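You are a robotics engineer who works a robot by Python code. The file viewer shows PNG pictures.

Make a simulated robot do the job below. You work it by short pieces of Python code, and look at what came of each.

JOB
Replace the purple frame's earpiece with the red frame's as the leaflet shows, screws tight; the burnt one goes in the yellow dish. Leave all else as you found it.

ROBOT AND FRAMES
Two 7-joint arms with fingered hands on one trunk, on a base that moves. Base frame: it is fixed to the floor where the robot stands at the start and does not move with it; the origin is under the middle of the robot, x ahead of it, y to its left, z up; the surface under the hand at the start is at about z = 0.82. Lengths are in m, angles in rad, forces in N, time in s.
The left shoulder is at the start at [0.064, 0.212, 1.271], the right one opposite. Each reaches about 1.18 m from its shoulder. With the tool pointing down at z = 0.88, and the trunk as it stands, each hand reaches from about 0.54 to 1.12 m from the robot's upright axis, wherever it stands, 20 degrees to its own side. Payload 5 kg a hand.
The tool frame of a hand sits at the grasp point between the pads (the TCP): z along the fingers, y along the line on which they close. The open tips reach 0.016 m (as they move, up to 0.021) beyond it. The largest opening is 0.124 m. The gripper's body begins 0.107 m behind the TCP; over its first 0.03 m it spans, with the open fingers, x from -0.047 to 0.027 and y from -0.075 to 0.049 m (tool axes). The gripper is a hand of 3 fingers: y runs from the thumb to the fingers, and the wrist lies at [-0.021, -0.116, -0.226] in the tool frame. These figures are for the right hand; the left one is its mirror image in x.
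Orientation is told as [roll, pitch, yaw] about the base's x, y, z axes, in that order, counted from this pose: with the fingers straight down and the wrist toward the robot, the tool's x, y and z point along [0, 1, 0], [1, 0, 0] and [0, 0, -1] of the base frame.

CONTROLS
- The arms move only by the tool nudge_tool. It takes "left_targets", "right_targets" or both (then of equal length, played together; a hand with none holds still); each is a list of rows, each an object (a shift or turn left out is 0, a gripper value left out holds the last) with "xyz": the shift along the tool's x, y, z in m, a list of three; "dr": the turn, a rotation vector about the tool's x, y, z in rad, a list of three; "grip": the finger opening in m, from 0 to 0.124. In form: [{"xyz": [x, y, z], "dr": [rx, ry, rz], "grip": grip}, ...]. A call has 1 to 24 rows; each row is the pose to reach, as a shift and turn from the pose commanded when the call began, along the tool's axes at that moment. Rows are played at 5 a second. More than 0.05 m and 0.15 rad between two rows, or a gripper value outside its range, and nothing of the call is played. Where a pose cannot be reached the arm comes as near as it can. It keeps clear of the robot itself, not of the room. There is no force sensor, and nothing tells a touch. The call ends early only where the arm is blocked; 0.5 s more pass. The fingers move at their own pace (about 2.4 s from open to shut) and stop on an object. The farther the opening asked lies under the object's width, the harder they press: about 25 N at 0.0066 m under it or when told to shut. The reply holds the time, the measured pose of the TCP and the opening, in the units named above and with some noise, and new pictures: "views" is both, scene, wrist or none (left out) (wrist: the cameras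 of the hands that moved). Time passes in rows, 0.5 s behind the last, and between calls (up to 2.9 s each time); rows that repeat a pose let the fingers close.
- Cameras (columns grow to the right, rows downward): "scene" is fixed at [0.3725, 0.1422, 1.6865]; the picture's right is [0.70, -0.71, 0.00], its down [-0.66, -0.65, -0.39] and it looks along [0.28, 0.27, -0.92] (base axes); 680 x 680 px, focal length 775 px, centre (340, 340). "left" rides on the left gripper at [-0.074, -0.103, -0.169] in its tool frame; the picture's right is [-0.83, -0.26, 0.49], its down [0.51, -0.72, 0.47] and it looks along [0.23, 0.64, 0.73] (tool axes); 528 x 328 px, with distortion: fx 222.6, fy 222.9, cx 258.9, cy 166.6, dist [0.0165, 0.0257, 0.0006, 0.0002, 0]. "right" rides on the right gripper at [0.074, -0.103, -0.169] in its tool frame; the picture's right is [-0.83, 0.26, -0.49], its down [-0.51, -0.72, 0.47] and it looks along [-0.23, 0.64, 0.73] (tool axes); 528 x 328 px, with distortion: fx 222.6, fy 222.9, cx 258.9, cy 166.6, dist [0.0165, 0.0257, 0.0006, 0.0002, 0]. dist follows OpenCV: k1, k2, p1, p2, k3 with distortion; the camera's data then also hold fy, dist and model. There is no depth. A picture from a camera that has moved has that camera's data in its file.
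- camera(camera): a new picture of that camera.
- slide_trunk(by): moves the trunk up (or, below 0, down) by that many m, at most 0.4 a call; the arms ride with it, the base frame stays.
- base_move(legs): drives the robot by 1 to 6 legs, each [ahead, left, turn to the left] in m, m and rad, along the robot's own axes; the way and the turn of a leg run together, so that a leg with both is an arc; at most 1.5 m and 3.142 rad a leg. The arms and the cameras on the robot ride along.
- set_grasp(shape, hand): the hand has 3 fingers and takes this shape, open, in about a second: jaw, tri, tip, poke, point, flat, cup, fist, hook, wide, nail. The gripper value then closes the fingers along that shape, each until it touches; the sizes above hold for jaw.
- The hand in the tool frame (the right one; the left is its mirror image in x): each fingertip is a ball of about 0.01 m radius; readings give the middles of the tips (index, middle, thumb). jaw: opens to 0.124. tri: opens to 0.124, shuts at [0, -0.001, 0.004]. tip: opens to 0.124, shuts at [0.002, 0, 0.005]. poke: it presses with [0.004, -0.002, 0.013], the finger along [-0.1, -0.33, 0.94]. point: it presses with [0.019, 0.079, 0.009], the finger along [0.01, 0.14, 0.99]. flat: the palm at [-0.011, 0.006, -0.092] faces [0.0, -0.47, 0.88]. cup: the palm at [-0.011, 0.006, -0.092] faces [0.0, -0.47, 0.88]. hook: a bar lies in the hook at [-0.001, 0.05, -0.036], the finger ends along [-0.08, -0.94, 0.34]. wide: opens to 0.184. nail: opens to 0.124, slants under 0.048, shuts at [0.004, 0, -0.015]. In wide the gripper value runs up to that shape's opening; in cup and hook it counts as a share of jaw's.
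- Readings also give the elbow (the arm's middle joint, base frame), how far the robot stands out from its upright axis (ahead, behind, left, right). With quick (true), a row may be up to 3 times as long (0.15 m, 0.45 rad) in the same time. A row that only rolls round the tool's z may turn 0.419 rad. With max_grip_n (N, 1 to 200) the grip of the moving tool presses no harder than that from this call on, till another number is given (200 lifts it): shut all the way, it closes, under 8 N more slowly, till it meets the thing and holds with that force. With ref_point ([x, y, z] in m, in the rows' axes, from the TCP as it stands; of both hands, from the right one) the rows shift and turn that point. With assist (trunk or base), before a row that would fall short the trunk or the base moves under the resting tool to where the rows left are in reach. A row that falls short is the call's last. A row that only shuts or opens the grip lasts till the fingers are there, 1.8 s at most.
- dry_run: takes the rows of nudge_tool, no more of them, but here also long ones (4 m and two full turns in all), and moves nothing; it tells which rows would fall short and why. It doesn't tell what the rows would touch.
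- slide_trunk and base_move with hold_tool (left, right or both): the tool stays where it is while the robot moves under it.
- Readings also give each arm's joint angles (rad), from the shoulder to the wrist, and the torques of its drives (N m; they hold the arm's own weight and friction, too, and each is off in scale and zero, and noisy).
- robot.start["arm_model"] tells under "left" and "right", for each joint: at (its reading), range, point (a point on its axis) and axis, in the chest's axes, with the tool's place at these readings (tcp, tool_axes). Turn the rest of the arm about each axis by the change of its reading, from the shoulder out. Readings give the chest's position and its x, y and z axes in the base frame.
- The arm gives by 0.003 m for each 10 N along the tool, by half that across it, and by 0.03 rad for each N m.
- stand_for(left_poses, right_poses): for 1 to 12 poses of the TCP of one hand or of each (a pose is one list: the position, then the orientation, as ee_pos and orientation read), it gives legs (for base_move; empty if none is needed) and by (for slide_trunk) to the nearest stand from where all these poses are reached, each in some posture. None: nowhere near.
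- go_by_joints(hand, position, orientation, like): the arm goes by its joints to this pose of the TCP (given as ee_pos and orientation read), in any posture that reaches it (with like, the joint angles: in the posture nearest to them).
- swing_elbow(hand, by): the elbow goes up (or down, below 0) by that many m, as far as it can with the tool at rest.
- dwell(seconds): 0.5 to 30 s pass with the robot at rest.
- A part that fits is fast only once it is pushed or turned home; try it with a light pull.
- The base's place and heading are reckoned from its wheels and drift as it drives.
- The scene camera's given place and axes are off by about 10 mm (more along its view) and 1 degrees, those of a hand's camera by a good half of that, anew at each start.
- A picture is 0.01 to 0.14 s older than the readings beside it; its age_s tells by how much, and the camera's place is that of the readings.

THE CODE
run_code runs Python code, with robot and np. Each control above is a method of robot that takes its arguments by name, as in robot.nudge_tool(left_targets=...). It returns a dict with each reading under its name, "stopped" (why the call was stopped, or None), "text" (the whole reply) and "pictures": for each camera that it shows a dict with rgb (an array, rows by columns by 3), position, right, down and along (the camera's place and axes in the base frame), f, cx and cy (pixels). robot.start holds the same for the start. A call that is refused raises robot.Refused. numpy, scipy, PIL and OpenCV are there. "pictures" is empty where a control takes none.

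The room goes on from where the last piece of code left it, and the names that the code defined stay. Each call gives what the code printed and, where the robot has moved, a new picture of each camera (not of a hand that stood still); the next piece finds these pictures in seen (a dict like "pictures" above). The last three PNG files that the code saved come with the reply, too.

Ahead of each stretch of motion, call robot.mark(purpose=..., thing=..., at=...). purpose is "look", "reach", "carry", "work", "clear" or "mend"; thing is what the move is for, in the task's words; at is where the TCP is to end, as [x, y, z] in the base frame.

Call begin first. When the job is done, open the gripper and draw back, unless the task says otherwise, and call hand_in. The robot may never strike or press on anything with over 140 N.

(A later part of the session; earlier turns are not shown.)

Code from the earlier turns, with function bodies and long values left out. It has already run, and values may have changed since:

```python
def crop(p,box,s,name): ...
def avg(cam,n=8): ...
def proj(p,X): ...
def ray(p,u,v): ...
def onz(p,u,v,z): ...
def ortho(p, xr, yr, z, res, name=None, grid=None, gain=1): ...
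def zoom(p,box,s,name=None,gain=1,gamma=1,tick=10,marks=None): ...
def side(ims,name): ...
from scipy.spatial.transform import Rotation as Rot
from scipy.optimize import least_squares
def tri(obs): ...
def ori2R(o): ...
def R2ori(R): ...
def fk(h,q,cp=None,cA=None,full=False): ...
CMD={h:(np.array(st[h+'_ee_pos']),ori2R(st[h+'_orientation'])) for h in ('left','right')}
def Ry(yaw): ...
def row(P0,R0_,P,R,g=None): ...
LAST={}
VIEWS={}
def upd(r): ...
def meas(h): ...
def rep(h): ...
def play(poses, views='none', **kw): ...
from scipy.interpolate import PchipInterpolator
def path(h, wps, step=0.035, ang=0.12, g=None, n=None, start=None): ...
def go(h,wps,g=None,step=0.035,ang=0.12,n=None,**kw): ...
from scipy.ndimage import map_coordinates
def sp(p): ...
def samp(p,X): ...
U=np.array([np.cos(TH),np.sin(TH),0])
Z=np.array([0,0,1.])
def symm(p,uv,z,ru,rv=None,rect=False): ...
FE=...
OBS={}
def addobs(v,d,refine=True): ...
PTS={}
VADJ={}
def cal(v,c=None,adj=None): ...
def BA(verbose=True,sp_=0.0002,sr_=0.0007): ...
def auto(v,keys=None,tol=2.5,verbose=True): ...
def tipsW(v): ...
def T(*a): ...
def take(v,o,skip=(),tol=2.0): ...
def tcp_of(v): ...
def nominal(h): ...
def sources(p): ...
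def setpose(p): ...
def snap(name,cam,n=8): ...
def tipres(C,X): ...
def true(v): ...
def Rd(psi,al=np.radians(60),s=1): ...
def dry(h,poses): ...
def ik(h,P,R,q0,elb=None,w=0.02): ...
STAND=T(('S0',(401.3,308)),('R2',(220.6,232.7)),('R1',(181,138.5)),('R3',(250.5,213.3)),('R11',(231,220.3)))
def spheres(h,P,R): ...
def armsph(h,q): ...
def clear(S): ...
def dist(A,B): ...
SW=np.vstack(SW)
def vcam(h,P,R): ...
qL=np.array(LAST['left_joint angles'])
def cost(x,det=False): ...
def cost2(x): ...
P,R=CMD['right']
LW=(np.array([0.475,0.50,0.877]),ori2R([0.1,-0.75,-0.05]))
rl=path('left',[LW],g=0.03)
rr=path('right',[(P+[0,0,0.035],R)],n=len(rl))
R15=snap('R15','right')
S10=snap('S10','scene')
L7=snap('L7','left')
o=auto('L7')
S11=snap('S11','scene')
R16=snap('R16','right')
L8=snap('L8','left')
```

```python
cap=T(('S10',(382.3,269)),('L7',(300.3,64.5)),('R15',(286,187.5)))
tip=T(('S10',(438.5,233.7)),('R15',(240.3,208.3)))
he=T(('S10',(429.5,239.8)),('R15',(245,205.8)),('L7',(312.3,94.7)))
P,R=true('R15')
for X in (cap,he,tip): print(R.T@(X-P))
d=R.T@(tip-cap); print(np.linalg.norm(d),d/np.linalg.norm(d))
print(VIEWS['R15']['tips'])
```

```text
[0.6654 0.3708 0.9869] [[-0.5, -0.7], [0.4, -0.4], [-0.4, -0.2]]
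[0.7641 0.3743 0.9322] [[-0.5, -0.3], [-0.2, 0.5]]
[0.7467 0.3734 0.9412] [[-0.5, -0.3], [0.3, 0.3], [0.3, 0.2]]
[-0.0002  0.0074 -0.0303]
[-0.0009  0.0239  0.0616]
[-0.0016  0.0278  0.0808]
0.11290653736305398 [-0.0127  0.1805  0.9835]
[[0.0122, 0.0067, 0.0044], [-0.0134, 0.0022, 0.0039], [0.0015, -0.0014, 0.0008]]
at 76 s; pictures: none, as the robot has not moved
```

```python
def clear2(S):
    c,r=S[:,:3],S[:,3]; w,_,l=clear(S)
    ut=(c-np.array([0.535,0.571,0]))@U
    tab=np.where(ut>0,c[:,2]-0.82,np.hypot(ut,np.maximum(c[:,2]-0.82,0)))-r
    return np.round([w,tab.min(),l,dist(S,np.array([[0.693,0.358,0.856,0.028]]))],3)
qR=np.array(LAST['right_joint angles']); SL=armsph('left',np.array(LAST['left_joint angles']))
for s,al in ((1,80),(-1,82)):
    al=np.radians(al)
    for k in ('brass','black','hole1'):
        P=PTS[k]+[0,0,0.078]
        azs=np.arange(150,345,15); psis=np.radians(azs-118) if s==1 else np.radians(azs+117-360)
        i0=5; out={}
        # seed by turning from the upright pose
        q=qR.copy()
        for t in np.linspace(0,1,8): q,e=ik('right',P+[0,0,0.05*(1-t)],Rd(1.4+(psis[i0]-1.4)*t,(1.05+(s*al-1.05)*t),1),q)
        for rg_ in (range(i0,len(azs)),range(i0,-1,-1)):
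            qq=q.copy()
            for i in rg_:
                qq,e=ik('right',P,Rd(psis[i],al,s),qq); S=armsph('right',qq); out[i]=(e,clear2(S),dist(S,SL),qq,fk('right',qq,full=True)[2][3])
        print(s,k)
        for i in sorted(out): print('  az',azs[i],'psi %.2f'%psis[i],'e %.3f'%out[i][0],out[i][1],'L %.3f'%out[i][2],np.round(out[i][3],2),np.round(out[i][4],2))
```

```text
2 [ 1.23 -0.18 -1.6   1.61 -0.65 -1.86  0.01] [ 0.4  -0.09  0.95]
  az 180 psi 1.08 e 0.000 [0.186 0.041 0.183 0.085] L 0.059 [ 1.26 -0.06 -1.65  1.78 -0.6  -1.67  0.  ] [ 0.42 -0.15  0.95]
  az 195 psi 1.34 e 0.000 [0.196 0.059 0.189 0.089] L 0.114 [ 1.32  0.07 -1.69  1.91 -0.54 -1.43  0.01] [ 0.44 -0.21  0.97]
  az 210 psi 1.61 e 0.000 [0.21  0.055 0.185 0.094] L 0.121 [ 1.4   0.2  -1.73  1.99 -0.49 -1.15  0.04] [ 0.45 -0.27  1.  ]
  az 225 psi 1.87 e 0.000 [0.227 0.033 0.18  0.099] L 0.132 [ 1.49  0.31 -1.77  2.01 -0.48 -0.82  0.1 ] [ 0.47 -0.33  1.04]
  az 240 psi 2.13 e 0.000 [0.239 0.031 0.175 0.105] L 0.147 [ 1.53  0.4  -1.76  1.98 -0.53 -0.45  0.15] [ 0.47 -0.36  1.06]
  az 255 psi 2.39 e 0.000 [0.244 0.031 0.171 0.101] L 0.165 [ 1.51  0.44 -1.67  1.89 -0.55 -0.03  0.14] [ 0.46 -0.39  1.06]
  az 270 psi 2.65 e 0.000 [0.25  0.031 0.126 0.095] L 0.175 [ 1.5   0.43 -1.6   1.75 -0.51  0.37  0.07] [ 0.46 -0.38  1.06]
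  az 285 psi 2.91 e 0.000 [0.256 0.031 0.077 0.09 ] L 0.180 [ 1.53  0.37 -1.57  1.58 -0.46  0.75  0.01] [ 0.47 -0.35  1.07]
  az 300 psi 3.18 e 0.000 [0.251 0.031 0.02  0.086] L 0.186 [ 1.57  0.27 -1.58  1.37 -0.44  1.11 -0.05] [ 0.49 -0.31  1.08]
  az 315 psi 3.44 e 0.000 [ 0.245  0.031 -0.021  0.083] L 0.192 [ 1.61  0.13 -1.6   1.12 -0.43  1.46 -0.11] [ 0.51 -0.24  1.09]
  az 330 psi 3.70 e 0.000 [ 0.24   0.031 -0.048  0.082] L 0.194 [ 1.64 -0.05 -1.63  0.82 -0.45  1.81 -0.21] [ 0.51 -0.15  1.1 ]
1 hole1
  az 150 psi 0.56 e 0.217 [0.086 0.065 0.195 0.078] L -0.067 [ 1.17 -0.4  -1.57  1.28 -0.71 -1.97  0.09] [0.35 0.01 0.96]
  az 165 psi 0.82 e 0.000 [0.106 0.063 0.202 0.082] L -0.037 [ 1.23 -0.33 -1.66  1.41 -0.61 -1.86  0.09] [ 0.38 -0.02  0.96]
  az 180 psi 1.08 e 0.000 [0.121 0.053 0.207 0.087] L -0.012 [ 1.27 -0.21 -1.7   1.61 -0.57 -1.68  0.06] [ 0.41 -0.08  0.96]
  az 195 psi 1.34 e 0.000 [0.132 0.065 0.213 0.093] L 0.045 [ 1.33 -0.08 -1.74  1.76 -0.53 -1.47  0.06] [ 0.43 -0.14  0.97]
  az 210 psi 1.61 e 0.000 [0.146 0.069 0.209 0.099] L 0.053 [ 1.41  0.04 -1.78  1.86 -0.49 -1.21  0.09] [ 0.46 -0.2   1.  ]
  az 225 psi 1.87 e 0.000 [0.162 0.04  0.203 0.093] L 0.064 [ 1.5   0.15 -1.82  1.91 -0.49 -0.9   0.14] [ 0.48 -0.25  1.04]
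  az 240 psi 2.13 e 0.000 [0.174 0.017 0.199 0.087] L 0.079 [ 1.55  0.24 -1.82  1.89 -0.55 -0.54  0.21] [ 0.49 -0.29  1.06]
  az 255 psi 2.39 e 0.000 [0.179 0.017 0.195 0.082] L 0.096 [ 1.51  0.3  -1.72  1.82 -0.61 -0.12  0.21] [ 0.48 -0.32  1.05]
  az 270 psi 2.65 e 0.000 [0.185 0.017 0.147 0.078] L 0.108 [ 1.48  0.3  -1.61  1.69 -0.57  0.3   0.12] [ 0.47 -0.32  1.04]
  az 285 psi 2.91 e 0.000 [0.192 0.017 0.092 0.075] L 0.112 [ 1.5   0.25 -1.57  1.52 -0.52  0.69  0.04] [ 0.48 -0.3   1.05]
  az 300 psi 3.18 e 0.000 [0.187 0.017 0.043 0.074] L 0.118 [ 1.54  0.15 -1.57  1.3  -0.48  1.06 -0.03] [ 0.49 -0.25  1.06]
  az 315 psi 3.44 e 0.000 [0.181 0.017 0.003 0.055] L 0.124 [ 1.58  0.01 -1.59  1.03 -0.47  1.42 -0.1 ] [ 0.5  -0.18  1.08]
  az 330 psi 3.70 e 0.000 [ 0.176  0.017 -0.024  0.037] L 0.128 [ 1.61 -0.19 -1.62  0.68 -0.48  1.81 -0.22] [ 0.49 -0.09  1.1 ]
-1 brass
  az 150 psi -1.62 e 0.001 [0.121 0.08  0.231 0.13 ] L -0.062 [ 0.66 -0.4  -1.21  1.36 -1.46 -1.98  2.84] [0.18 0.01 0.86]
  az 165 psi -1.36 e 0.000 [0.186 0.077 0.225 0.136] L -0.035 [ 0.33 -0.4  -1.    1.57 -1.72 -1.42  2.76] [0.04 0.   0.84]
  az 180 psi -1.10 e 0.000 [0.237 0.072 0.22  0.138] L 0.030 [ 0.12 -0.4  -0.87  1.74 -1.75 -0.94  2.67] [-0.04 -0.    0.85]
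  az 195 psi -0.84 e 0.001 [0.242 0.066 0.216 0.132] L 0.096 [ 0.04 -0.38 -0.77  1.88 -1.5  -0.57  2.41] [-0.08 -0.01  0.86]
  az 210 psi -0.58 e 0.001 [0.248 0.065 0.203 0.127] L 0.151 [-0.   -0.4  -0.63  1.97 -0.62 -0.32  1.53] [-0.09 -0.01  0.87]
  az 225 psi -0.31 e 0.000 [0.254 0.064 0.189 0.122] L 0.157 [ 0.17 -0.22 -0.62  2.01 -0.03 -0.47  1.19] [-0.02 -0.09  0.82]
  az 240 psi -0.05 e 0.000 [0.254 0.049 0.177 0.118] L 0.163 [ 0.42  0.03 -0.7   1.99  0.33 -0.53  1.2 ] [ 0.09 -0.2   0.79]
  az 255 psi 0.21 e 0.000 [0.247 0.017 0.169 0.106] L 0.169 [ 0.69  0.23 -0.86  1.91  0.77 -0.47  1.1 ] [ 0.21 -0.29  0.82]
  az 270 psi 0.47 e 0.000 [ 0.242 -0.008  0.149  0.091] L 0.166 [ 0.79  0.23 -0.84  1.79  1.36 -0.61  0.61] [ 0.26 -0.29  0.84]
  az 285 psi 0.73 e 0.000 [ 0.237 -0.022  0.098  0.079] L 0.160 [ 0.88  0.16 -0.8   1.62  1.65 -0.89  0.33] [ 0.29 -0.26  0.85]
  az 300 psi 0.99 e 0.000 [ 0.22  -0.011  0.04   0.071] L 0.154 [ 0.98  0.08 -0.8   1.42  1.82 -1.16  0.17] [ 0.34 -0.23  0.88]
  az 315 psi 1.26 e 0.000 [ 0.205  0.006 -0.003  0.062] L 0.150 [ 1.1  -0.01 -0.83  1.19  1.92 -1.43  0.04] [ 0.38 -0.18  0.91]
  az 330 psi 1.52 e 0.000 [ 0.192  0.042 -0.031  0.04 ] L 0.140 [ 1.23 -0.13 -0.87  0.91  1.97 -1.69 -0.1 ] [ 0.42 -0.12  0.96]
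-1 black
  az 150 psi -1.62 e 0.000 [0.121 0.065 0.187 0.092] L -0.020 [ 0.71 -0.4  -1.14  1.32 -1.43 -1.92  2.86] [0.2  0.   0.87]
  az 165 psi -1.36 e 0.000 [0.186 0.065 0.182 0.098] L -0.009 [ 0.41 -0.4  -0.95  1.53 -1.66 -1.39  2.75] [0.08 0.   0.84]
  az 180 psi -1.10 e 0.000 [0.237 0.064 0.176 0.103] L 0.046 [ 0.22 -0.4  -0.81  1.71 -1.66 -0.93  2.64] [-0.   -0.    0.85]
  az 195 psi -0.84 e 0.001 [0.242 0.064 0.172 0.103] L 0.112 [ 0.12 -0.4  -0.69  1.84 -1.4  -0.55  2.34] [-0.04 -0.    0.85]
  az 210 psi -0.58 e 0.001 [0.248 0.062 0.16  0.097] L 0.174 [ 0.11 -0.4  -0.57  1.93 -0.53 -0.36  1.5 ] [-0.04 -0.01  0.85]
  az 225 psi -0.31 e 0.000 [0.254 0.053 0.145 0.091] L 0.178 [ 0.27 -0.22 -0.57  1.95  0.05 -0.49  1.18] [ 0.02 -0.09  0.81]
  az 240 psi -0.05 e 0.000 [0.254 0.029 0.133 0.087] L 0.184 [ 0.5   0.03 -0.67  1.92  0.42 -0.52  1.17] [ 0.13 -0.21  0.8 ]
  az 255 psi 0.21 e 0.000 [ 0.247 -0.005  0.125  0.084] L 0.190 [ 0.75  0.22 -0.83  1.83  0.92 -0.46  0.99] [ 0.24 -0.29  0.83]
  az 270 psi 0.47 e 0.000 [ 0.242 -0.016  0.105  0.073] L 0.196 [ 0.83  0.19 -0.77  1.69  1.45 -0.69  0.51] [ 0.27 -0.28  0.84]
  az 285 psi 0.73 e 0.000 [ 0.237 -0.022  0.058  0.059] L 0.190 [ 0.92  0.12 -0.74  1.5   1.69 -0.97  0.27] [ 0.31 -0.25  0.86]
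  az 300 psi 0.99 e 0.000 [ 0.22  -0.007 -0.002  0.048] L 0.184 [ 1.04  0.04 -0.75  1.28  1.83 -1.24  0.12] [ 0.36 -0.21  0.9 ]
  az 315 psi 1.26 e 0.000 [ 0.205  0.029 -0.047  0.042] L 0.178 [ 1.17 -0.06 -0.77  1.02  1.92 -1.51 -0.03] [ 0.41 -0.16  0.94]
  az 330 psi 1.52 e 0.000 [ 0.192  0.042 -0.074  0.035] L 0.174 [ 1.32 -0.2  -0.81  0.67  1.94 -1.78 -0.2 ] [ 0.44 -0.09  1.  ]
-1 hole1
  az 150 psi -1.62 e 0.348 [0.1   0.056 0.204 0.097] L -0.041 [ 0.82 -0.4  -1.33  1.24 -1.23 -2.01  2.95] [0.24 0.01 0.88]
  az 165 psi -1.36 e 0.001 [0.122 0.058 0.205 0.095] L -0.061 [ 0.65 -0.4  -1.2   1.33 -1.42 -1.7   2.86] [0.17 0.01 0.86]
  az 180 psi -1.10 e 0.000 [0.173 0.054 0.2   0.089] L -0.026 [ 0.34 -0.4  -0.96  1.54 -1.63 -1.14  2.73] [0.05 0.   0.84]
  az 195 psi -0.84 e 0.000 [0.178 0.051 0.196 0.084] L 0.040 [ 0.19 -0.4  -0.82  1.69 -1.55 -0.69  2.54] [-0.01 -0.    0.85]
  az 210 psi -0.58 e 0.001 [0.183 0.051 0.183 0.079] L 0.105 [ 0.14 -0.4  -0.69  1.8  -0.99 -0.37  1.96] [-0.03 -0.    0.85]
  az 225 psi -0.31 e 0.000 [0.19  0.048 0.169 0.076] L 0.111 [ 0.23 -0.32 -0.63  1.84 -0.1  -0.41  1.21] [ 0.01 -0.04  0.83]
  az 240 psi -0.05 e 0.000 [0.189 0.031 0.157 0.063] L 0.116 [ 0.49 -0.07 -0.74  1.83  0.26 -0.48  1.23] [ 0.12 -0.16  0.8 ]
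  az 255 psi 0.21 e 0.000 [ 0.183 -0.003  0.149  0.049] L 0.122 [ 0.78  0.14 -0.94  1.75  0.71 -0.4   1.17] [ 0.25 -0.25  0.83]
  az 270 psi 0.47 e 0.001 [ 0.177 -0.015  0.126  0.037] L 0.128 [ 0.86  0.12 -0.89  1.62  1.38 -0.57  0.55] [ 0.29 -0.24  0.85]
  az 285 psi 0.73 e 0.000 [ 0.173 -0.022  0.068  0.031] L 0.124 [ 0.94  0.05 -0.83  1.44  1.66 -0.87  0.26] [ 0.32 -0.21  0.87]
  az 300 psi 0.99 e 0.000 [ 0.156 -0.001  0.018  0.024] L 0.117 [ 1.05 -0.04 -0.82  1.21  1.82 -1.16  0.09] [ 0.36 -0.17  0.9 ]
  az 315 psi 1.26 e 0.000 [ 0.14   0.028 -0.023  0.003] L 0.112 [ 1.18 -0.15 -0.83  0.92  1.91 -1.44 -0.07] [ 0.4  -0.11  0.95]
  az 330 psi 1.52 e 0.001 [ 0.128  0.028 -0.051 -0.008] L 0.107 [ 1.37 -0.34 -0.85  0.45  1.93 -1.74 -0.3 ] [ 0.44 -0.03  1.03]
at 76 s; pictures: none, as the robot has not moved
```

```python
P,R=true('R15'); TIP=R.T@(tip-P); DIR=R.T@(tip-cap); DIR/=np.linalg.norm(DIR)
def Qof(d):
    ax=np.cross(d,[0,0,1.]); return Rot.from_rotvec(ax/np.linalg.norm(ax)*np.arccos(d[2])).as_matrix()
def Rv(psi): return Ry(psi)@Qof(DIR)
Pc,Rc=CMD['right']; t0=Pc+Rc@TIP; t1=np.array([STAND[0],STAND[1],0.881]); Rt=Rv(1.3)
rv=Rot.from_matrix(Rt@Rc.T).as_rotvec()
rows=[]; N=20
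for i in range(1,N+1):
    t=i/N; a=np.clip(t/0.55,0,1); a=a*a*(3-2*a); az=np.clip((t-0.12)/0.55,0,1); az=az*az*(3-2*az); b=0.5*t*t+0.5*t*t*(3-2*t)
    Ri=Rot.from_rotvec(rv*b).as_matrix()@Rc; ti=t0+(t1-t0)*np.array([a,a,az]); rows.append((ti-Ri@TIP,Ri,None))
print([clear2(spheres('right',p,r)).tolist() for p,r,_ in rows[::3]],min(dist(spheres('right',p,r),SL) for p,r,_ in rows))
print(dry('right',[(p,r) for p,r,_ in rows]))
robot.mark(purpose='mend',thing='screwdriver',at=rows[-1][0].tolist())
play({'right':rows}); rep('right'); print(LAST['right_fingertips'])
R17=snap('R17','right'); L9=snap('L9','left'); S12=snap('S12','scene')
take('R17',auto('R17'),skip=('sp1',),tol=2.2); BA(False,sp_=0.0004,sr_=0.001)
P,R=true('R17'); X=np.array([P+R@TIP,P+R@(TIP-0.113*DIR),STAND])
side([zoom(R17,(215,165,295,245),8,gamma=.7,marks=proj(cal('R17'),X)),zoom(L9,(290,45,380,145),6.4,gamma=.7,marks=proj(cal('L7'),X))],'a.png')
```

```text
[[0.107, 0.136, 0.128, 0.074], [0.113, 0.138, 0.143, 0.077], [0.12, 0.13, 0.159, 0.074], [0.123, 0.12, 0.162, 0.067], [0.118, 0.117, 0.149, 0.06], [0.114, 0.123, 0.137, 0.061], [0.11, 0.125, 0.124, 0.062]] 0.11786308651462116
every row is in reach
right t 80.2 pos [0.6884 0.3476 0.9642] ori [0.016, 0.183, 1.307] err mm [-1.   2.  -1.3] rot mrad [-1.  3.  5.] gap 0.0003 elbow [0.5341, -0.1435, 1.198] 
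   q [1.845, -0.07, -1.487, 1.223, 1.419, -1.141, -0.024] tau [47.54, -2.24, 19.2, 3.12, 0.43, 1.33, 0.53] stopped None
[[0.0129, 0.0057, 0.0032], [-0.0128, 0.0016, 0.003], [0.0015, -0.0014, 0.0008]]
{'brass': ([80.7, 247.0], [-0.36, -1.5]), 'black': ([127.4, 260.7], [-0.35, -1.38]), 'pinb': ([73.7, 257.0], [3.75, 2.11]), 'pink': ([122.0, 270.3], [-0.42, -1.42]), 'hole1': ([130.4, 200.3], [0.01, 3.4]), 'hole2': ([152.0, 208.5], [-1.4, 3.06]), 'sp1': ([154.0, 288.3], [-2.45, 9.43]), 'sp2': ([214.6, 318.7], [-0.34, -1.2]), 'sp4': ([111.1, 171.1], [3.31, -0.11]), 'sp5': ([183.6, 201.0], [3.63, 1.14]), 'sp6': ([136.7, 151.0], [0.33, 0.64])}
at 80 s; pictures: scene, right, left, a.png
```

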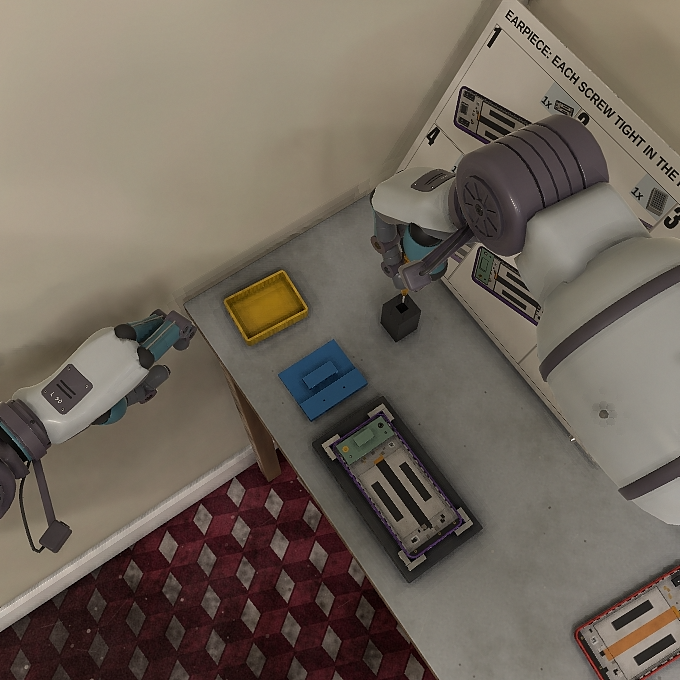

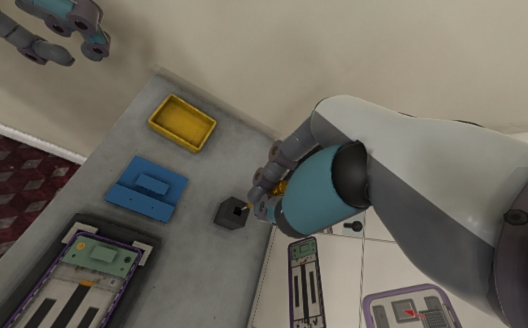

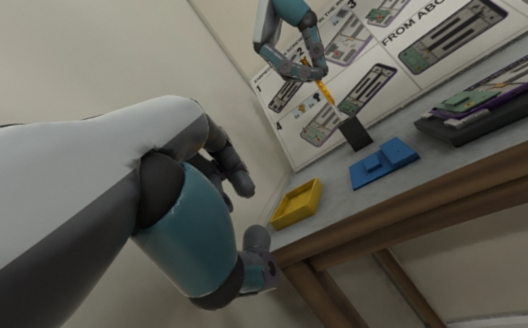

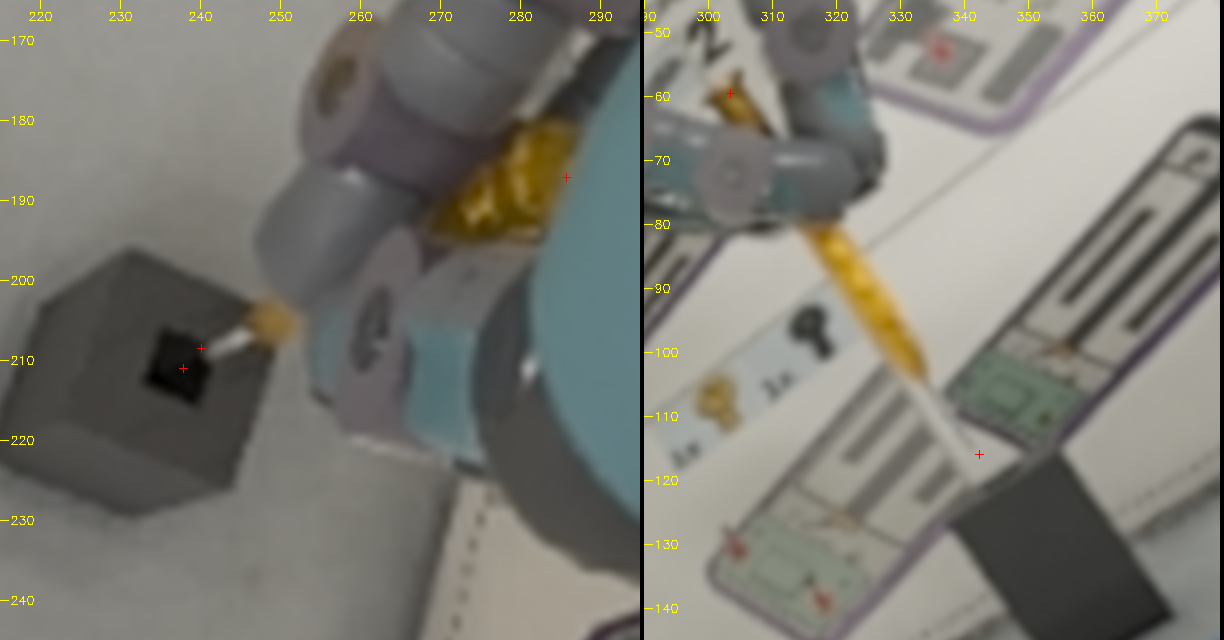

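```python
OBS.pop(('R17','sp6'),None); take('R17',auto('R17',verbose=False),skip=('sp1',),tol=1.0); BA(False,sp_=0.0004,sr_=0.001)
PSI=1.3
def tp(t,psi): 
    R=Rv(psi); return (np.array(t,float)-R@TIP,R,None)
def tiprows(pts,step=0.03,ang=0.125,n=None):
    # pts: [(tip,psi),...] after the present one
    Pc,Rc=CMD['right']; X=np.array([np.r_[Pc+Rc@TIP,PSI]]+[np.r_[t,p] for t,p in pts])
    d=np.maximum(np.linalg.norm(np.diff(X[:,:3],axis=0),axis=1)/step,np.abs(np.diff(X[:,3]))/ang)+1e-6
    s=np.r_[0,np.cumsum(d)]; f=PchipInterpolator(s,X); N=n or max(1,int(np.ceil(s[-1]*1.17)))
    t=np.arange(1,N+1)/N; e=0.7*t+0.3*(3*t*t-2*t**3)
    return [(x[:3],x[3]) for x in f(e*s[-1])]
def tipgo(pts,step=0.03,ang=0.125,n=None,quiet=False,**kw):
    global PSI
    rows=tiprows(pts,step,ang,n); k=int(np.ceil(len(rows)/24)); m=int(np.ceil(len(rows)/k))
    # the turn within one call stays under pi
    for i in range(0,len(rows),m):
        r=play({'right':[tp(*x) for x in rows[i:i+m]]},**kw); PSI=rows[i:i+m][-1][1]
        if r['stopped']: break
    if not quiet: rep('right')
    return r
B=PTS['brass'].copy()
seq=[(np.array([0.66,0.342,0.886]),0.7),(B+[0,0,0.009],-1.0)]
rows=tiprows(seq); print(len(rows),dry('right',[tp(*x)[:2] for x in rows]))
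print(dry('right',[tp(*x)[:2] for x in rows[::3]]+[tp(B,p)[:2] for p in (-1.0,-1.2,-1.4,-1.6)]))
print(dry('right',[tp(*x)[:2] for x in rows[::3]]+[tp(B,p)[:2] for p in (-1.0,0,1,2,2.6,2.9,3.2,3.5,3.8,4.1)]))
robot.mark(purpose='carry',thing='screwdriver',at=tp(*seq[-1])[0].tolist())
tipgo(seq); print(LAST['right_fingertips'])
R18=snap('R18','right'); L10=snap('L10','left'); S13=snap('S13','scene')
o=auto('R18')
P,R=true('R18'); X=np.array([P+R@TIP,P+R@(TIP-0.113*DIR),B])
side([zoom(R18,(205,170,275,250),9,gamma=.7,marks=proj(cal('R18'),X)),zoom(L10,(415,40,495,125),8.4,gamma=.7,marks=proj(cal('L7'),X))],'a.png')
```

```text
22 every row is in reach
right hand would fall short: row 11, 12 (row 11: joint 6, 7 at its end (1 is at the shoulder); short by 0.001 m and 0.087 rad; another posture of the arm reaches the last pose; with assist the robot looks for a place from which the rows are in reach)
every row is in reach
right t 85.0 pos [0.5273 0.3047 0.9335] ori [0.009, 0.183, -0.999] err mm [-0.4  0.6 -1.1] rot mrad [-1.  4.  1.] gap 0.0003 elbow [0.5187, -0.0862, 1.1918] 
   q [1.829, -0.188, -1.621, 1.573, 1.218, -1.979, 2.733] tau [39.18, -3.88, 19.12, 1.57, -0.23, -0.68, 0.18] stopped None
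[[0.0129, 0.0057, 0.0032], [-0.0128, 0.0016, 0.003], [0.0015, -0.0014, 0.0008]]
{'brass': ([237.1, 209.2], [0.8, 0.76]), 'black': ([225.0, 176.4], [0.96, 0.63]), 'pinb': ([243.4, 206.8], [-0.41, 1.09]), 'pink': ([231.5, 174.7], [-1.05, 1.04]), 'hole1': ([184.8, 216.8], [-3.42, 0.64]), 'hole2': ([178.0, 196.0], [-3.16, -3.03]), 'sp1': ([223.1, 152.1], [0.74, 0.59]), 'sp2': ([212.3, 102.4], [-2.84, -0.77]), 'sp3': ([244.5, 131.6], [0.56, 0.59]), 'sp4': ([171.3, 257.8], [-2.04, 0.46]), 'sp5': ([147.8, 179.6], [-0.31, -4.55]), 'sp6': ([130.5, 264.0], [-0.12, -3.39]), 'strB': ([267.5, 168.3], [3.1, 1.71])}
at 85 s; pictures: scene, right, a.png
```

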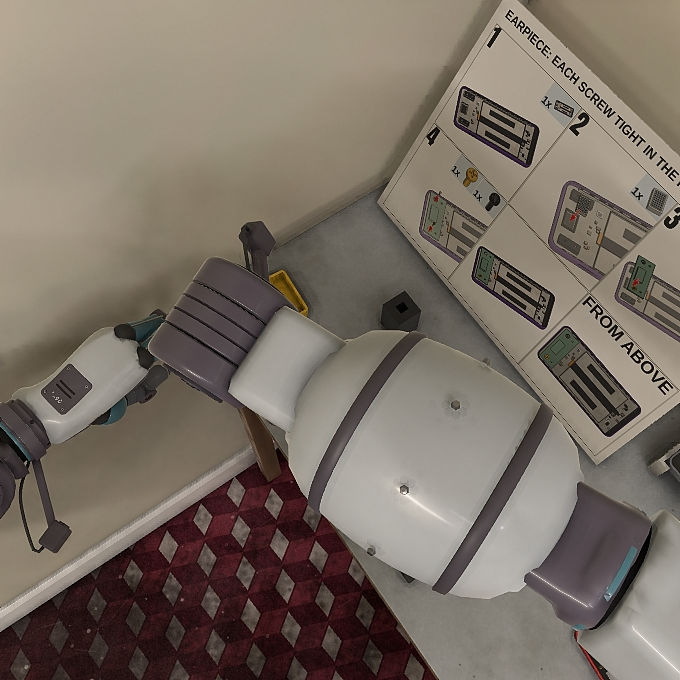

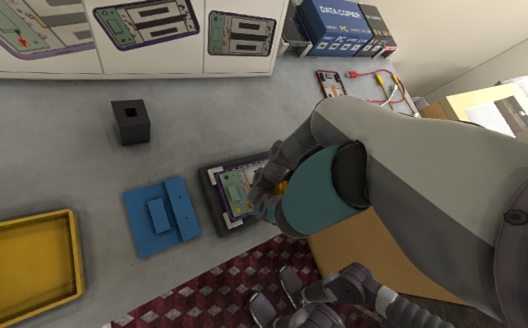

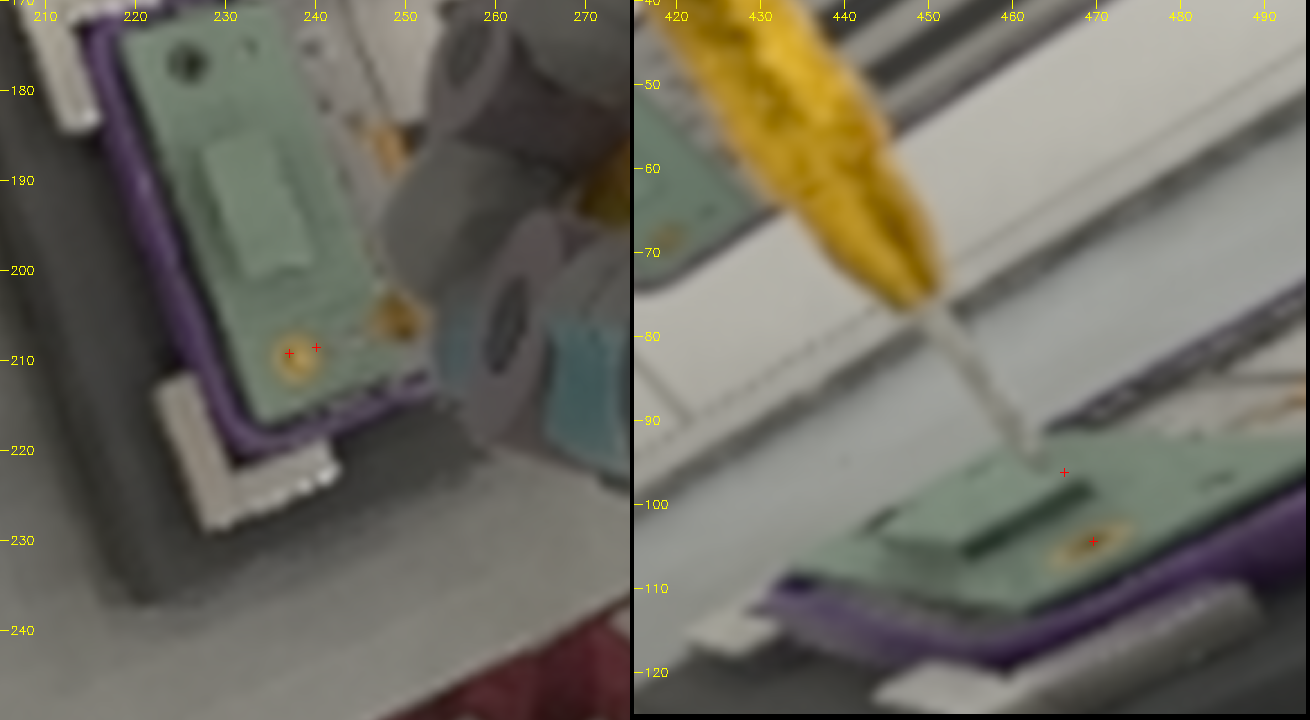

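```python
from scipy.ndimage import gaussian_filter
DOT=('hole1','hole2','sp1','sp2','sp3','sp4','sp5','sp6')
def auto(v,keys=None,verbose=False,sh=(0,0)):
    q=cal(v); p=VIEWS[v]; sp(p); q['spl']=p['spl']; out={}; g=p['fl'].mean(2); dog=gaussian_filter(g,0.8)-gaussian_filter(g,2.2); h,w=g.shape
    for k in (keys or PTS):
        f=FE.get(k)
        if not f or k not in PTS: continue
        uv=proj(q,PTS[k]); u0=uv+sh
        if (PTS[k]-q['position'])@q['along']<0.02 or not(6<uv[0]<w-7 and 6<uv[1]<h-7): continue
        if k in DOT:
            c=np.round(u0).astype(int); s=dog[c[1]-2:c[1]+3,c[0]-2:c[0]+3]; j,i=np.unravel_index(s.argmin(),s.shape)
            if s.min()>-1.2: continue
            u0=np.array([c[0]-2+i,c[1]-2+j],float)
        out[k]=(uv,symm(q,u0,PTS[k][2],*f[1:],rect=len(f)==3))
    if verbose: print({k:np.round(b-a,2).tolist() for k,(a,b) in out.items()})
    return out
def reg(v,skip=(),verbose=True,keep=True):
    # place one view against the known points
    for k in list(OBS):
        if k[0]==v: OBS.pop(k)
    VADJ[v]=np.zeros(6); p=VIEWS[v]
    for it,tol in enumerate((0.9,0.45)):
        o={k:x for k,x in auto(v).items() if k not in skip}
        if not o: print('no features'); return
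        E=np.array([b-a for a,b in o.values()]); ks=list(o)
        sc=[(np.linalg.norm(E-e,axis=1)<tol).sum()-0.1*np.linalg.norm(e) for e in E]; m=E[int(np.argmax(sc))] if it==0 else np.zeros(2)
        good=[k for k,e in zip(ks,E) if np.linalg.norm(e-m)<tol]
        if not good: print('no features'); return
        X=np.array([PTS[k] for k in good]); Y=np.array([o[k][1] for k in good])
        s=least_squares(lambda a:np.r_[((proj(cal(p,None,a),X)-Y)/0.12).ravel(),a/np.array([5e-4]*3+[1e-3]*3)],VADJ[v],x_scale=1e-3,loss='soft_l1'); VADJ[v]=s.x
    if keep:
        for k in good: OBS[(v,k)]=o[k][1]
    if verbose: print(v,good,'rms %.2f'%np.sqrt(((proj(cal(v),X)-Y)**2).mean()),np.round(s.x*1000,1))
reg('R17'); reg('R18',skip=('pinb',)); BA(False,sp_=0.0004,sr_=0.001); print(PTS['brass'],PTS['black'],VADJ['L7'])
def diffim(p,bg,g=4):
    a=p['fl'];b=bg['fl']; k=np.median(a[120:200,380:520]/(b[120:200,380:520]+1),axis=(0,1)); q=dict(p); q['fl']=128+g*(a-b*k); return q
def neutral(p,g=8):
    f=p['fl']; q=dict(p); q['fl']=np.repeat((200-g*(f[...,1]-0.5*(f[...,0]+f[...,2])))[...,None],3,2); return q
L9b=snap('L10','left',24); R18b=avg('right',24); VIEWS['R18']['fl']=R18b['fl']
P,R=true('R18'); X=np.array([P+R@TIP,PTS['brass']])
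side([zoom(neutral(R18),(230,195,260,220),16,marks=proj(cal('R18'),X)),zoom(diffim(VIEWS['L10'],L7),(440,70,480,112),16,marks=proj(cal('L7'),X))],'a.png')
zoom(R18,(290,55,400,110),10,'b.png')
```

```text
R17 ['brass', 'black', 'pinb', 'pink', 'hole1', 'hole2', 'sp1', 'sp2', 'sp4', 'sp5', 'sp6'] rms 0.14 [ 0.7 -1.2 -0.1  0.2 -0.1  0.4]
R18 ['brass', 'black', 'hole1', 'hole2', 'sp1', 'sp2', 'sp3', 'sp4', 'sp6'] rms 0.11 [ 1.3  1.2  0.8  0.1 -0.2 -0.9]
[0.5337 0.2928 0.8411] [0.581  0.2838 0.841 ] [-0.      0.0001  0.0001  0.     -0.0002 -0.    ]
at 85 s; pictures: a.png, b.png
```

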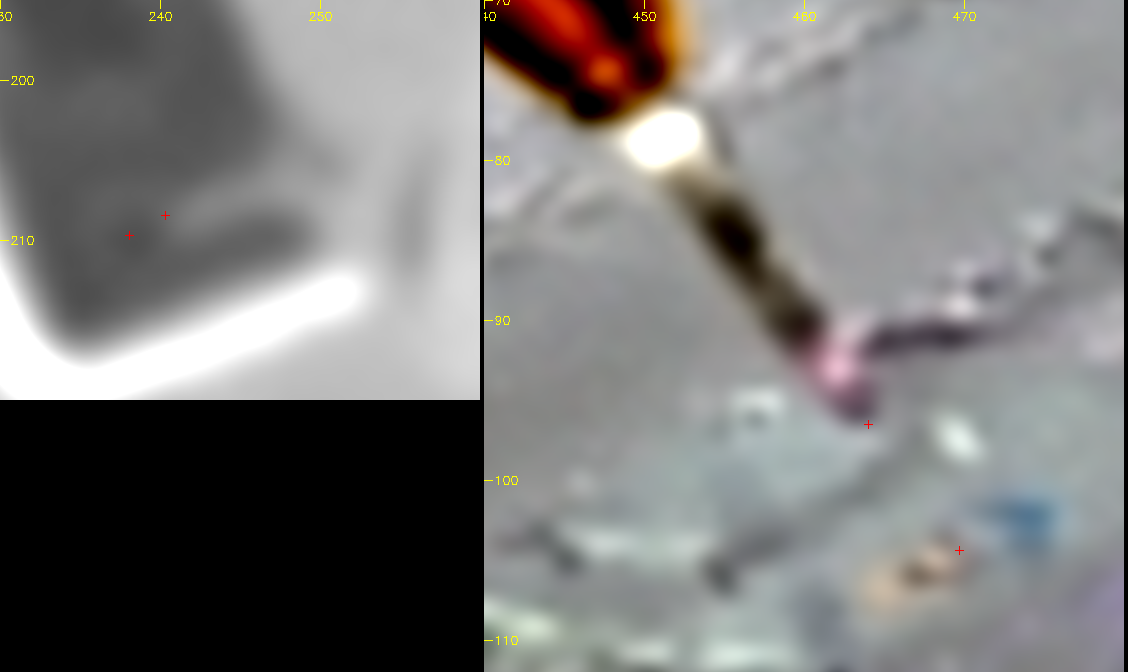

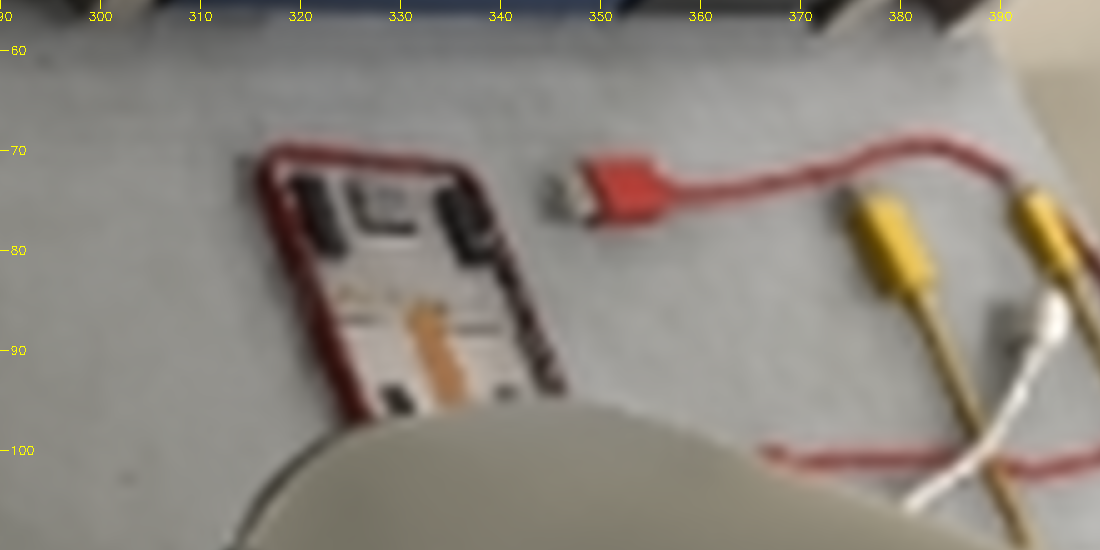

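```python
def orange(p):
    f=p['fl']; return (0.5*(f[...,0]+f[...,1])-f[...,2])/(f.mean(2)+25)
def axis_pts(v,calv,A,Bp,ss,half=0.008,chan=None):
    # centre of the orange handle across the line A->B at distances ss from A
    p=VIEWS[v]; q=cal(calv); o=orange(p) if chan is None else chan; d=(Bp-A)/np.linalg.norm(Bp-A); out=[]
    for s_ in ss:
        c=A+d*s_; n=np.cross(d,c-q['position']); n/=np.linalg.norm(n); t=np.linspace(-half,half,81)
        uv=proj(q,c+np.outer(t,n)); val=map_coordinates(o,[uv[:,1],uv[:,0]],order=1,mode='nearest')
        lo=max(val[:6].mean(),val[-6:].mean()); hi=val.max(); w=np.clip((val-lo)/(hi-lo+1e-9),0.15,0.55)-0.15
        tc=(w*t).sum()/(w.sum()+1e-9); out.append((s_,tc,w.sum()/0.4*(t[1]-t[0]),hi-lo,proj(q,c+tc*n)))
    return out
reg('L10',skip=('black','pink','sp1','sp2','sp3','sp5','sp6'))
tip=T(('L10',(463.7,96.3)),('R18',(240.3,209.4)))
P,R=true('R18'); print(R.T@(tip-P),TIP,tip-PTS['brass'])
for a in axis_pts('L10','L10',tip,tip+[0,0,0.1],np.arange(0.016,0.07,0.003)): print(np.round(np.array(a[:3])*1000,2),round(a[3],2),a[4])
zoom(VIEWS['L10'],(360,0,490,115),8,'a.png',gamma=.7,marks=proj(cal('L10'),tip+np.outer(np.arange(0,0.11,0.01),Z)))
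```

```text
L10 ['brass', 'pinb', 'hole1', 'hole2', 'sp4'] rms 0.14 [ 1.8 -0.7  0.2  0.4 -0.1 -0.1]
[0.5329 0.2935 0.8505] [[-0.3, 0.3], [0.2, -0.0]]
[-0.0022  0.0266  0.0804] [-0.0016  0.0278  0.0808] [-0.0008  0.0007  0.0094]
[16.    0.04  2.81] 0.06 [453.4988  81.9363]
[19.    0.21  3.21] 0.03 [451.4125  79.2977]
[22.    0.07  4.23] 0.22 [449.7957  76.3988]
[25.    0.12  4.91] 0.95 [447.8889  73.6519]
[28.    0.2   6.31] 0.97 [445.9416  70.9228]
[31.    0.29  7.38] 0.98 [443.9829  68.1957]
[34.    0.36  7.62] 1.0 [442.0449  65.4517]
[37.    0.42  7.86] 1.02 [440.1412  62.6814]
[40.    0.46  9.67] 1.02 [438.2547  59.8942]
[43.    0.57  9.8 ] 1.02 [436.2764  57.1576]
[46.    0.67 10.11] 1.03 [434.307  54.41 ]
[49.    0.72  9.82] 1.01 [432.4102  51.6095]
[52.    0.46  9.75] 1.0 [430.949   48.5128]
[55.    0.84  9.42] 1.01 [428.6004  45.9962]
[58.    0.68  9.48] 1.01 [426.9951  42.9721]
[61.    0.84  9.19] 1.0 [424.9538  40.2367]
[64.    0.93  9.47] 0.96 [423.0067  37.4291]
[67.    1.    8.67] 0.87 [421.0875  34.5932]
at 85 s; pictures: a.png
```

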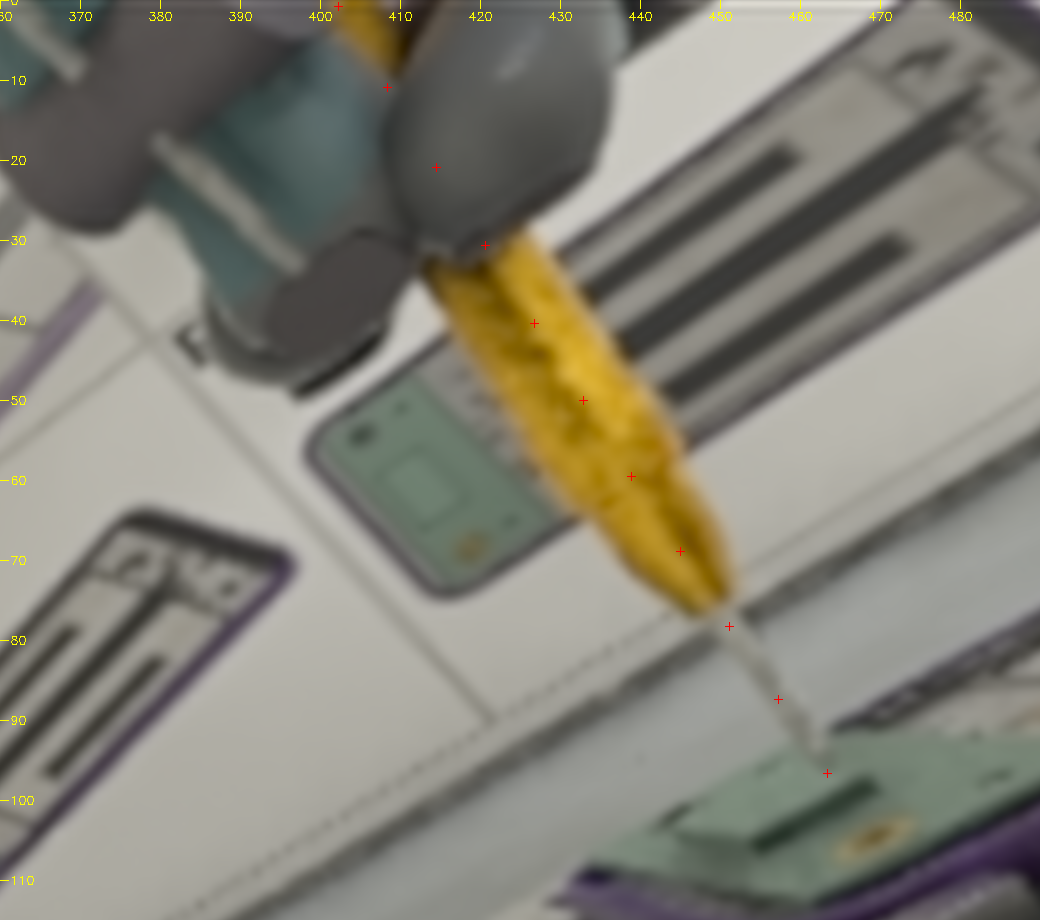

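```python
tipw=tip-0.00035*np.array([0.45,0.89,0])
P,R=true('R18'); Pc,Rc=CMD['right']
TIP=R.T@(tipw-P); print(TIP)
def ctip(): return CMD['right'][0]+CMD['right'][1]@TIP
B=PTS['brass'].copy(); ERR=tipw-ctip(); print('arm error at tip',ERR*1000)
robot.mark(purpose='reach',thing='brass screw',at=tp(B-ERR,PSI)[0].tolist())
tipgo([(B+[0,0,0.003]-ERR,PSI)],n=4)
NV=[100]
LSKIP=('black','pink','sp1','sp2','sp3','sp5','sp6','strB')
def look(tgt,n=10,name='a.png',rskip=(),gam=.7):
    NV[0]+=1; r='R%d'%NV[0]; l='L%d'%NV[0]; snap(r,'right',n); snap(l,'left',n); reg(r,skip=rskip,verbose=False); reg(l,skip=LSKIP,verbose=False,keep=False)
    P,R=true(r); X=np.array([P+R@TIP,tgt]); ur=proj(cal(r),X); ul=proj(cal(l),X)
    print(r,'model tip - target mm',np.round((X[0]-tgt)*1000,2),'arm err',np.round((X[0]-ctip())*1000,2),'px',ur.round(1).tolist(),ul.round(1).tolist())
    a=ur[1].round();b=ul[1].round()
    side([zoom(VIEWS[r],(a[0]-14,a[1]-18,a[0]+22,a[1]+14),17,gamma=gam,marks=ur,tick=5),zoom(VIEWS[l],(b[0]-26,b[1]-30,b[0]+14,b[1]+10),16,gamma=gam,marks=ul,tick=5)],name)
    return r,l
def lfit(l,tipx):
    A=np.array([a[:4] for a in axis_pts(l,l,tipx,tipx+[0,0,0.1],np.arange(0.025,0.062,0.002))]); c=np.polyfit(A[:,0],A[:,1],1)
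    # end of the orange cone along the axis
    q=cal(l); n=np.cross(Z,tipx-q['position']); n/=np.linalg.norm(n); s=np.arange(0.012,0.032,0.0001)
    uv=proj(q,tipx+np.outer(s,Z)+np.outer(np.polyval(c,s),n)); val=map_coordinates(orange(VIEWS[l]),[uv[:,1],uv[:,0]],order=1)
    se=s[np.argmax(val>0.5*(val[:20].mean()+val[-30:].mean()))]
    print('left: tip offset %.2f mm along'%(c[1]*1000),n.round(2),'tilt %.3f'%c[0],'cone end at %.2f mm'%(se*1000)); return c,n,se
lfit('L10',tipw)
r,l=look(B,rskip=('pinb','brass')); P,R=true(r); lfit(l,P+R@TIP)
```

```text
[-0.0025  0.0267  0.0804]
arm error at tip [-0.1841 -0.2414 -0.1806]
right t 86.1 pos [0.5278 0.3053 0.9267] ori [0.007, 0.184, -0.996] err mm [-0.9  1.6 -1.5] rot mrad [-1.  6.  4.] gap 0.0003 elbow [0.5199, -0.0851, 1.1854] 
   q [1.82, -0.19, -1.628, 1.569, 1.211, -1.972, 2.73] tau [37.66, -3.06, 19.81, 1.67, -0.47, -0.49, 0.32] stopped None
left: tip offset 0.08 mm along [ 0.46  0.89 -0.  ] tilt 0.018 cone end at 23.10 mm
R101 model tip - target mm [-1.29  0.6   3.28] arm err [-1.48  0.36  0.1 ] px [[240.7, 209.3], [239.7, 208.7]] [[467.7, 102.2], [469.3, 104.8]]
left: tip offset -0.06 mm along [ 0.46  0.89 -0.  ] tilt 0.021 cone end at 23.40 mm
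at 86 s; pictures: scene, right, a.png
```

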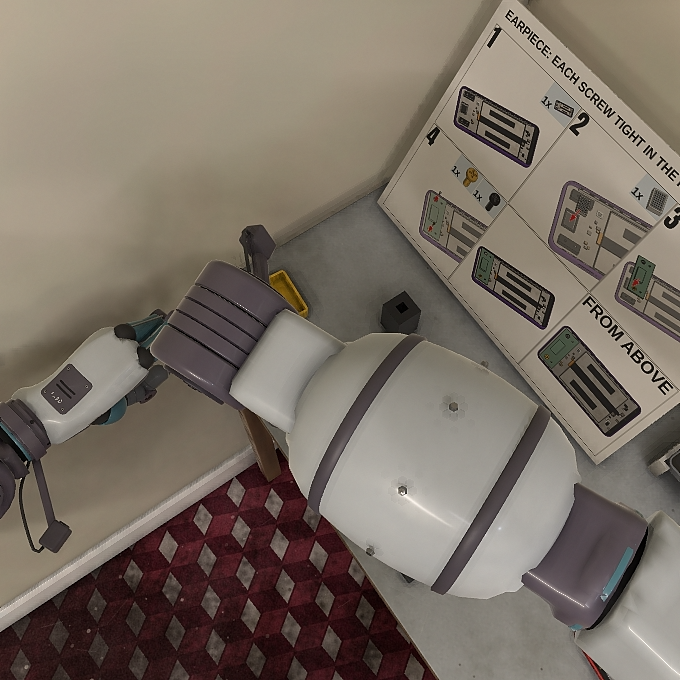

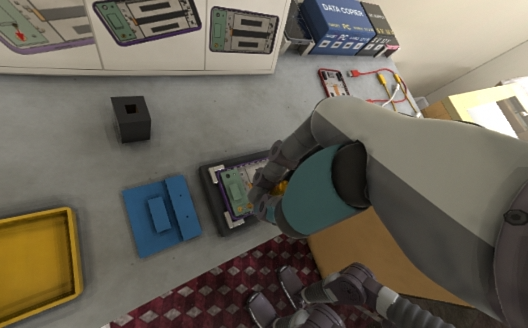

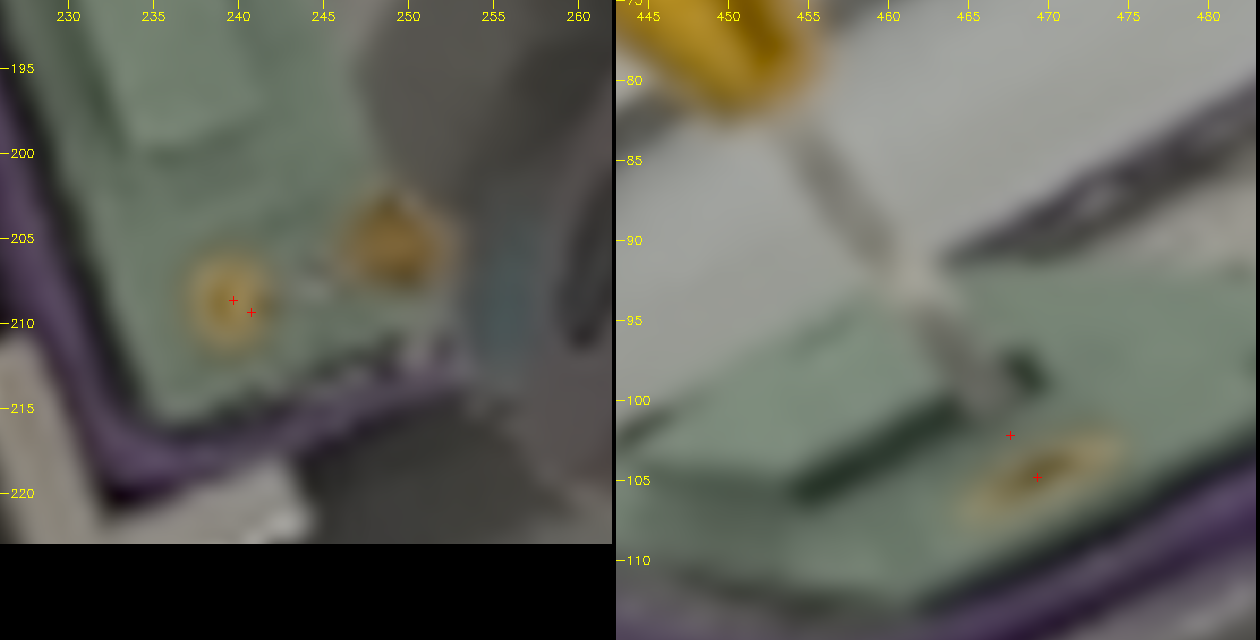

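```python
tipgo([(ctip()+[0.0013,-0.0006,-0.0012],PSI)],n=2)
r,l=look(B,rskip=('pinb','brass')); P,R=true(r); lfit(l,P+R@TIP)
```

```text
right t 86.8 pos [0.5297 0.3036 0.927 ] ori [0.007, 0.184, -0.996] err mm [-0.3  0.5  0. ] rot mrad [-1.  6.  4.] gap 0.0003 elbow [0.5184, -0.0887, 1.1859] 
   q [1.822, -0.188, -1.628, 1.567, 1.21, -1.97, 2.724] tau [38.01, -3.17, 18.19, 0.84, -0.35, -0.57, 0.36] stopped None
R102 model tip - target mm [ 0.44 -0.08  2.64] arm err [-1.04  0.28  0.66] px [[240.7, 209.3], [240.1, 210.0]] [[467.2, 102.5], [469.1, 104.9]]
left: tip offset -0.16 mm along [ 0.46  0.89 -0.  ] tilt 0.022 cone end at 23.40 mm
at 87 s; pictures: scene, a.png
```

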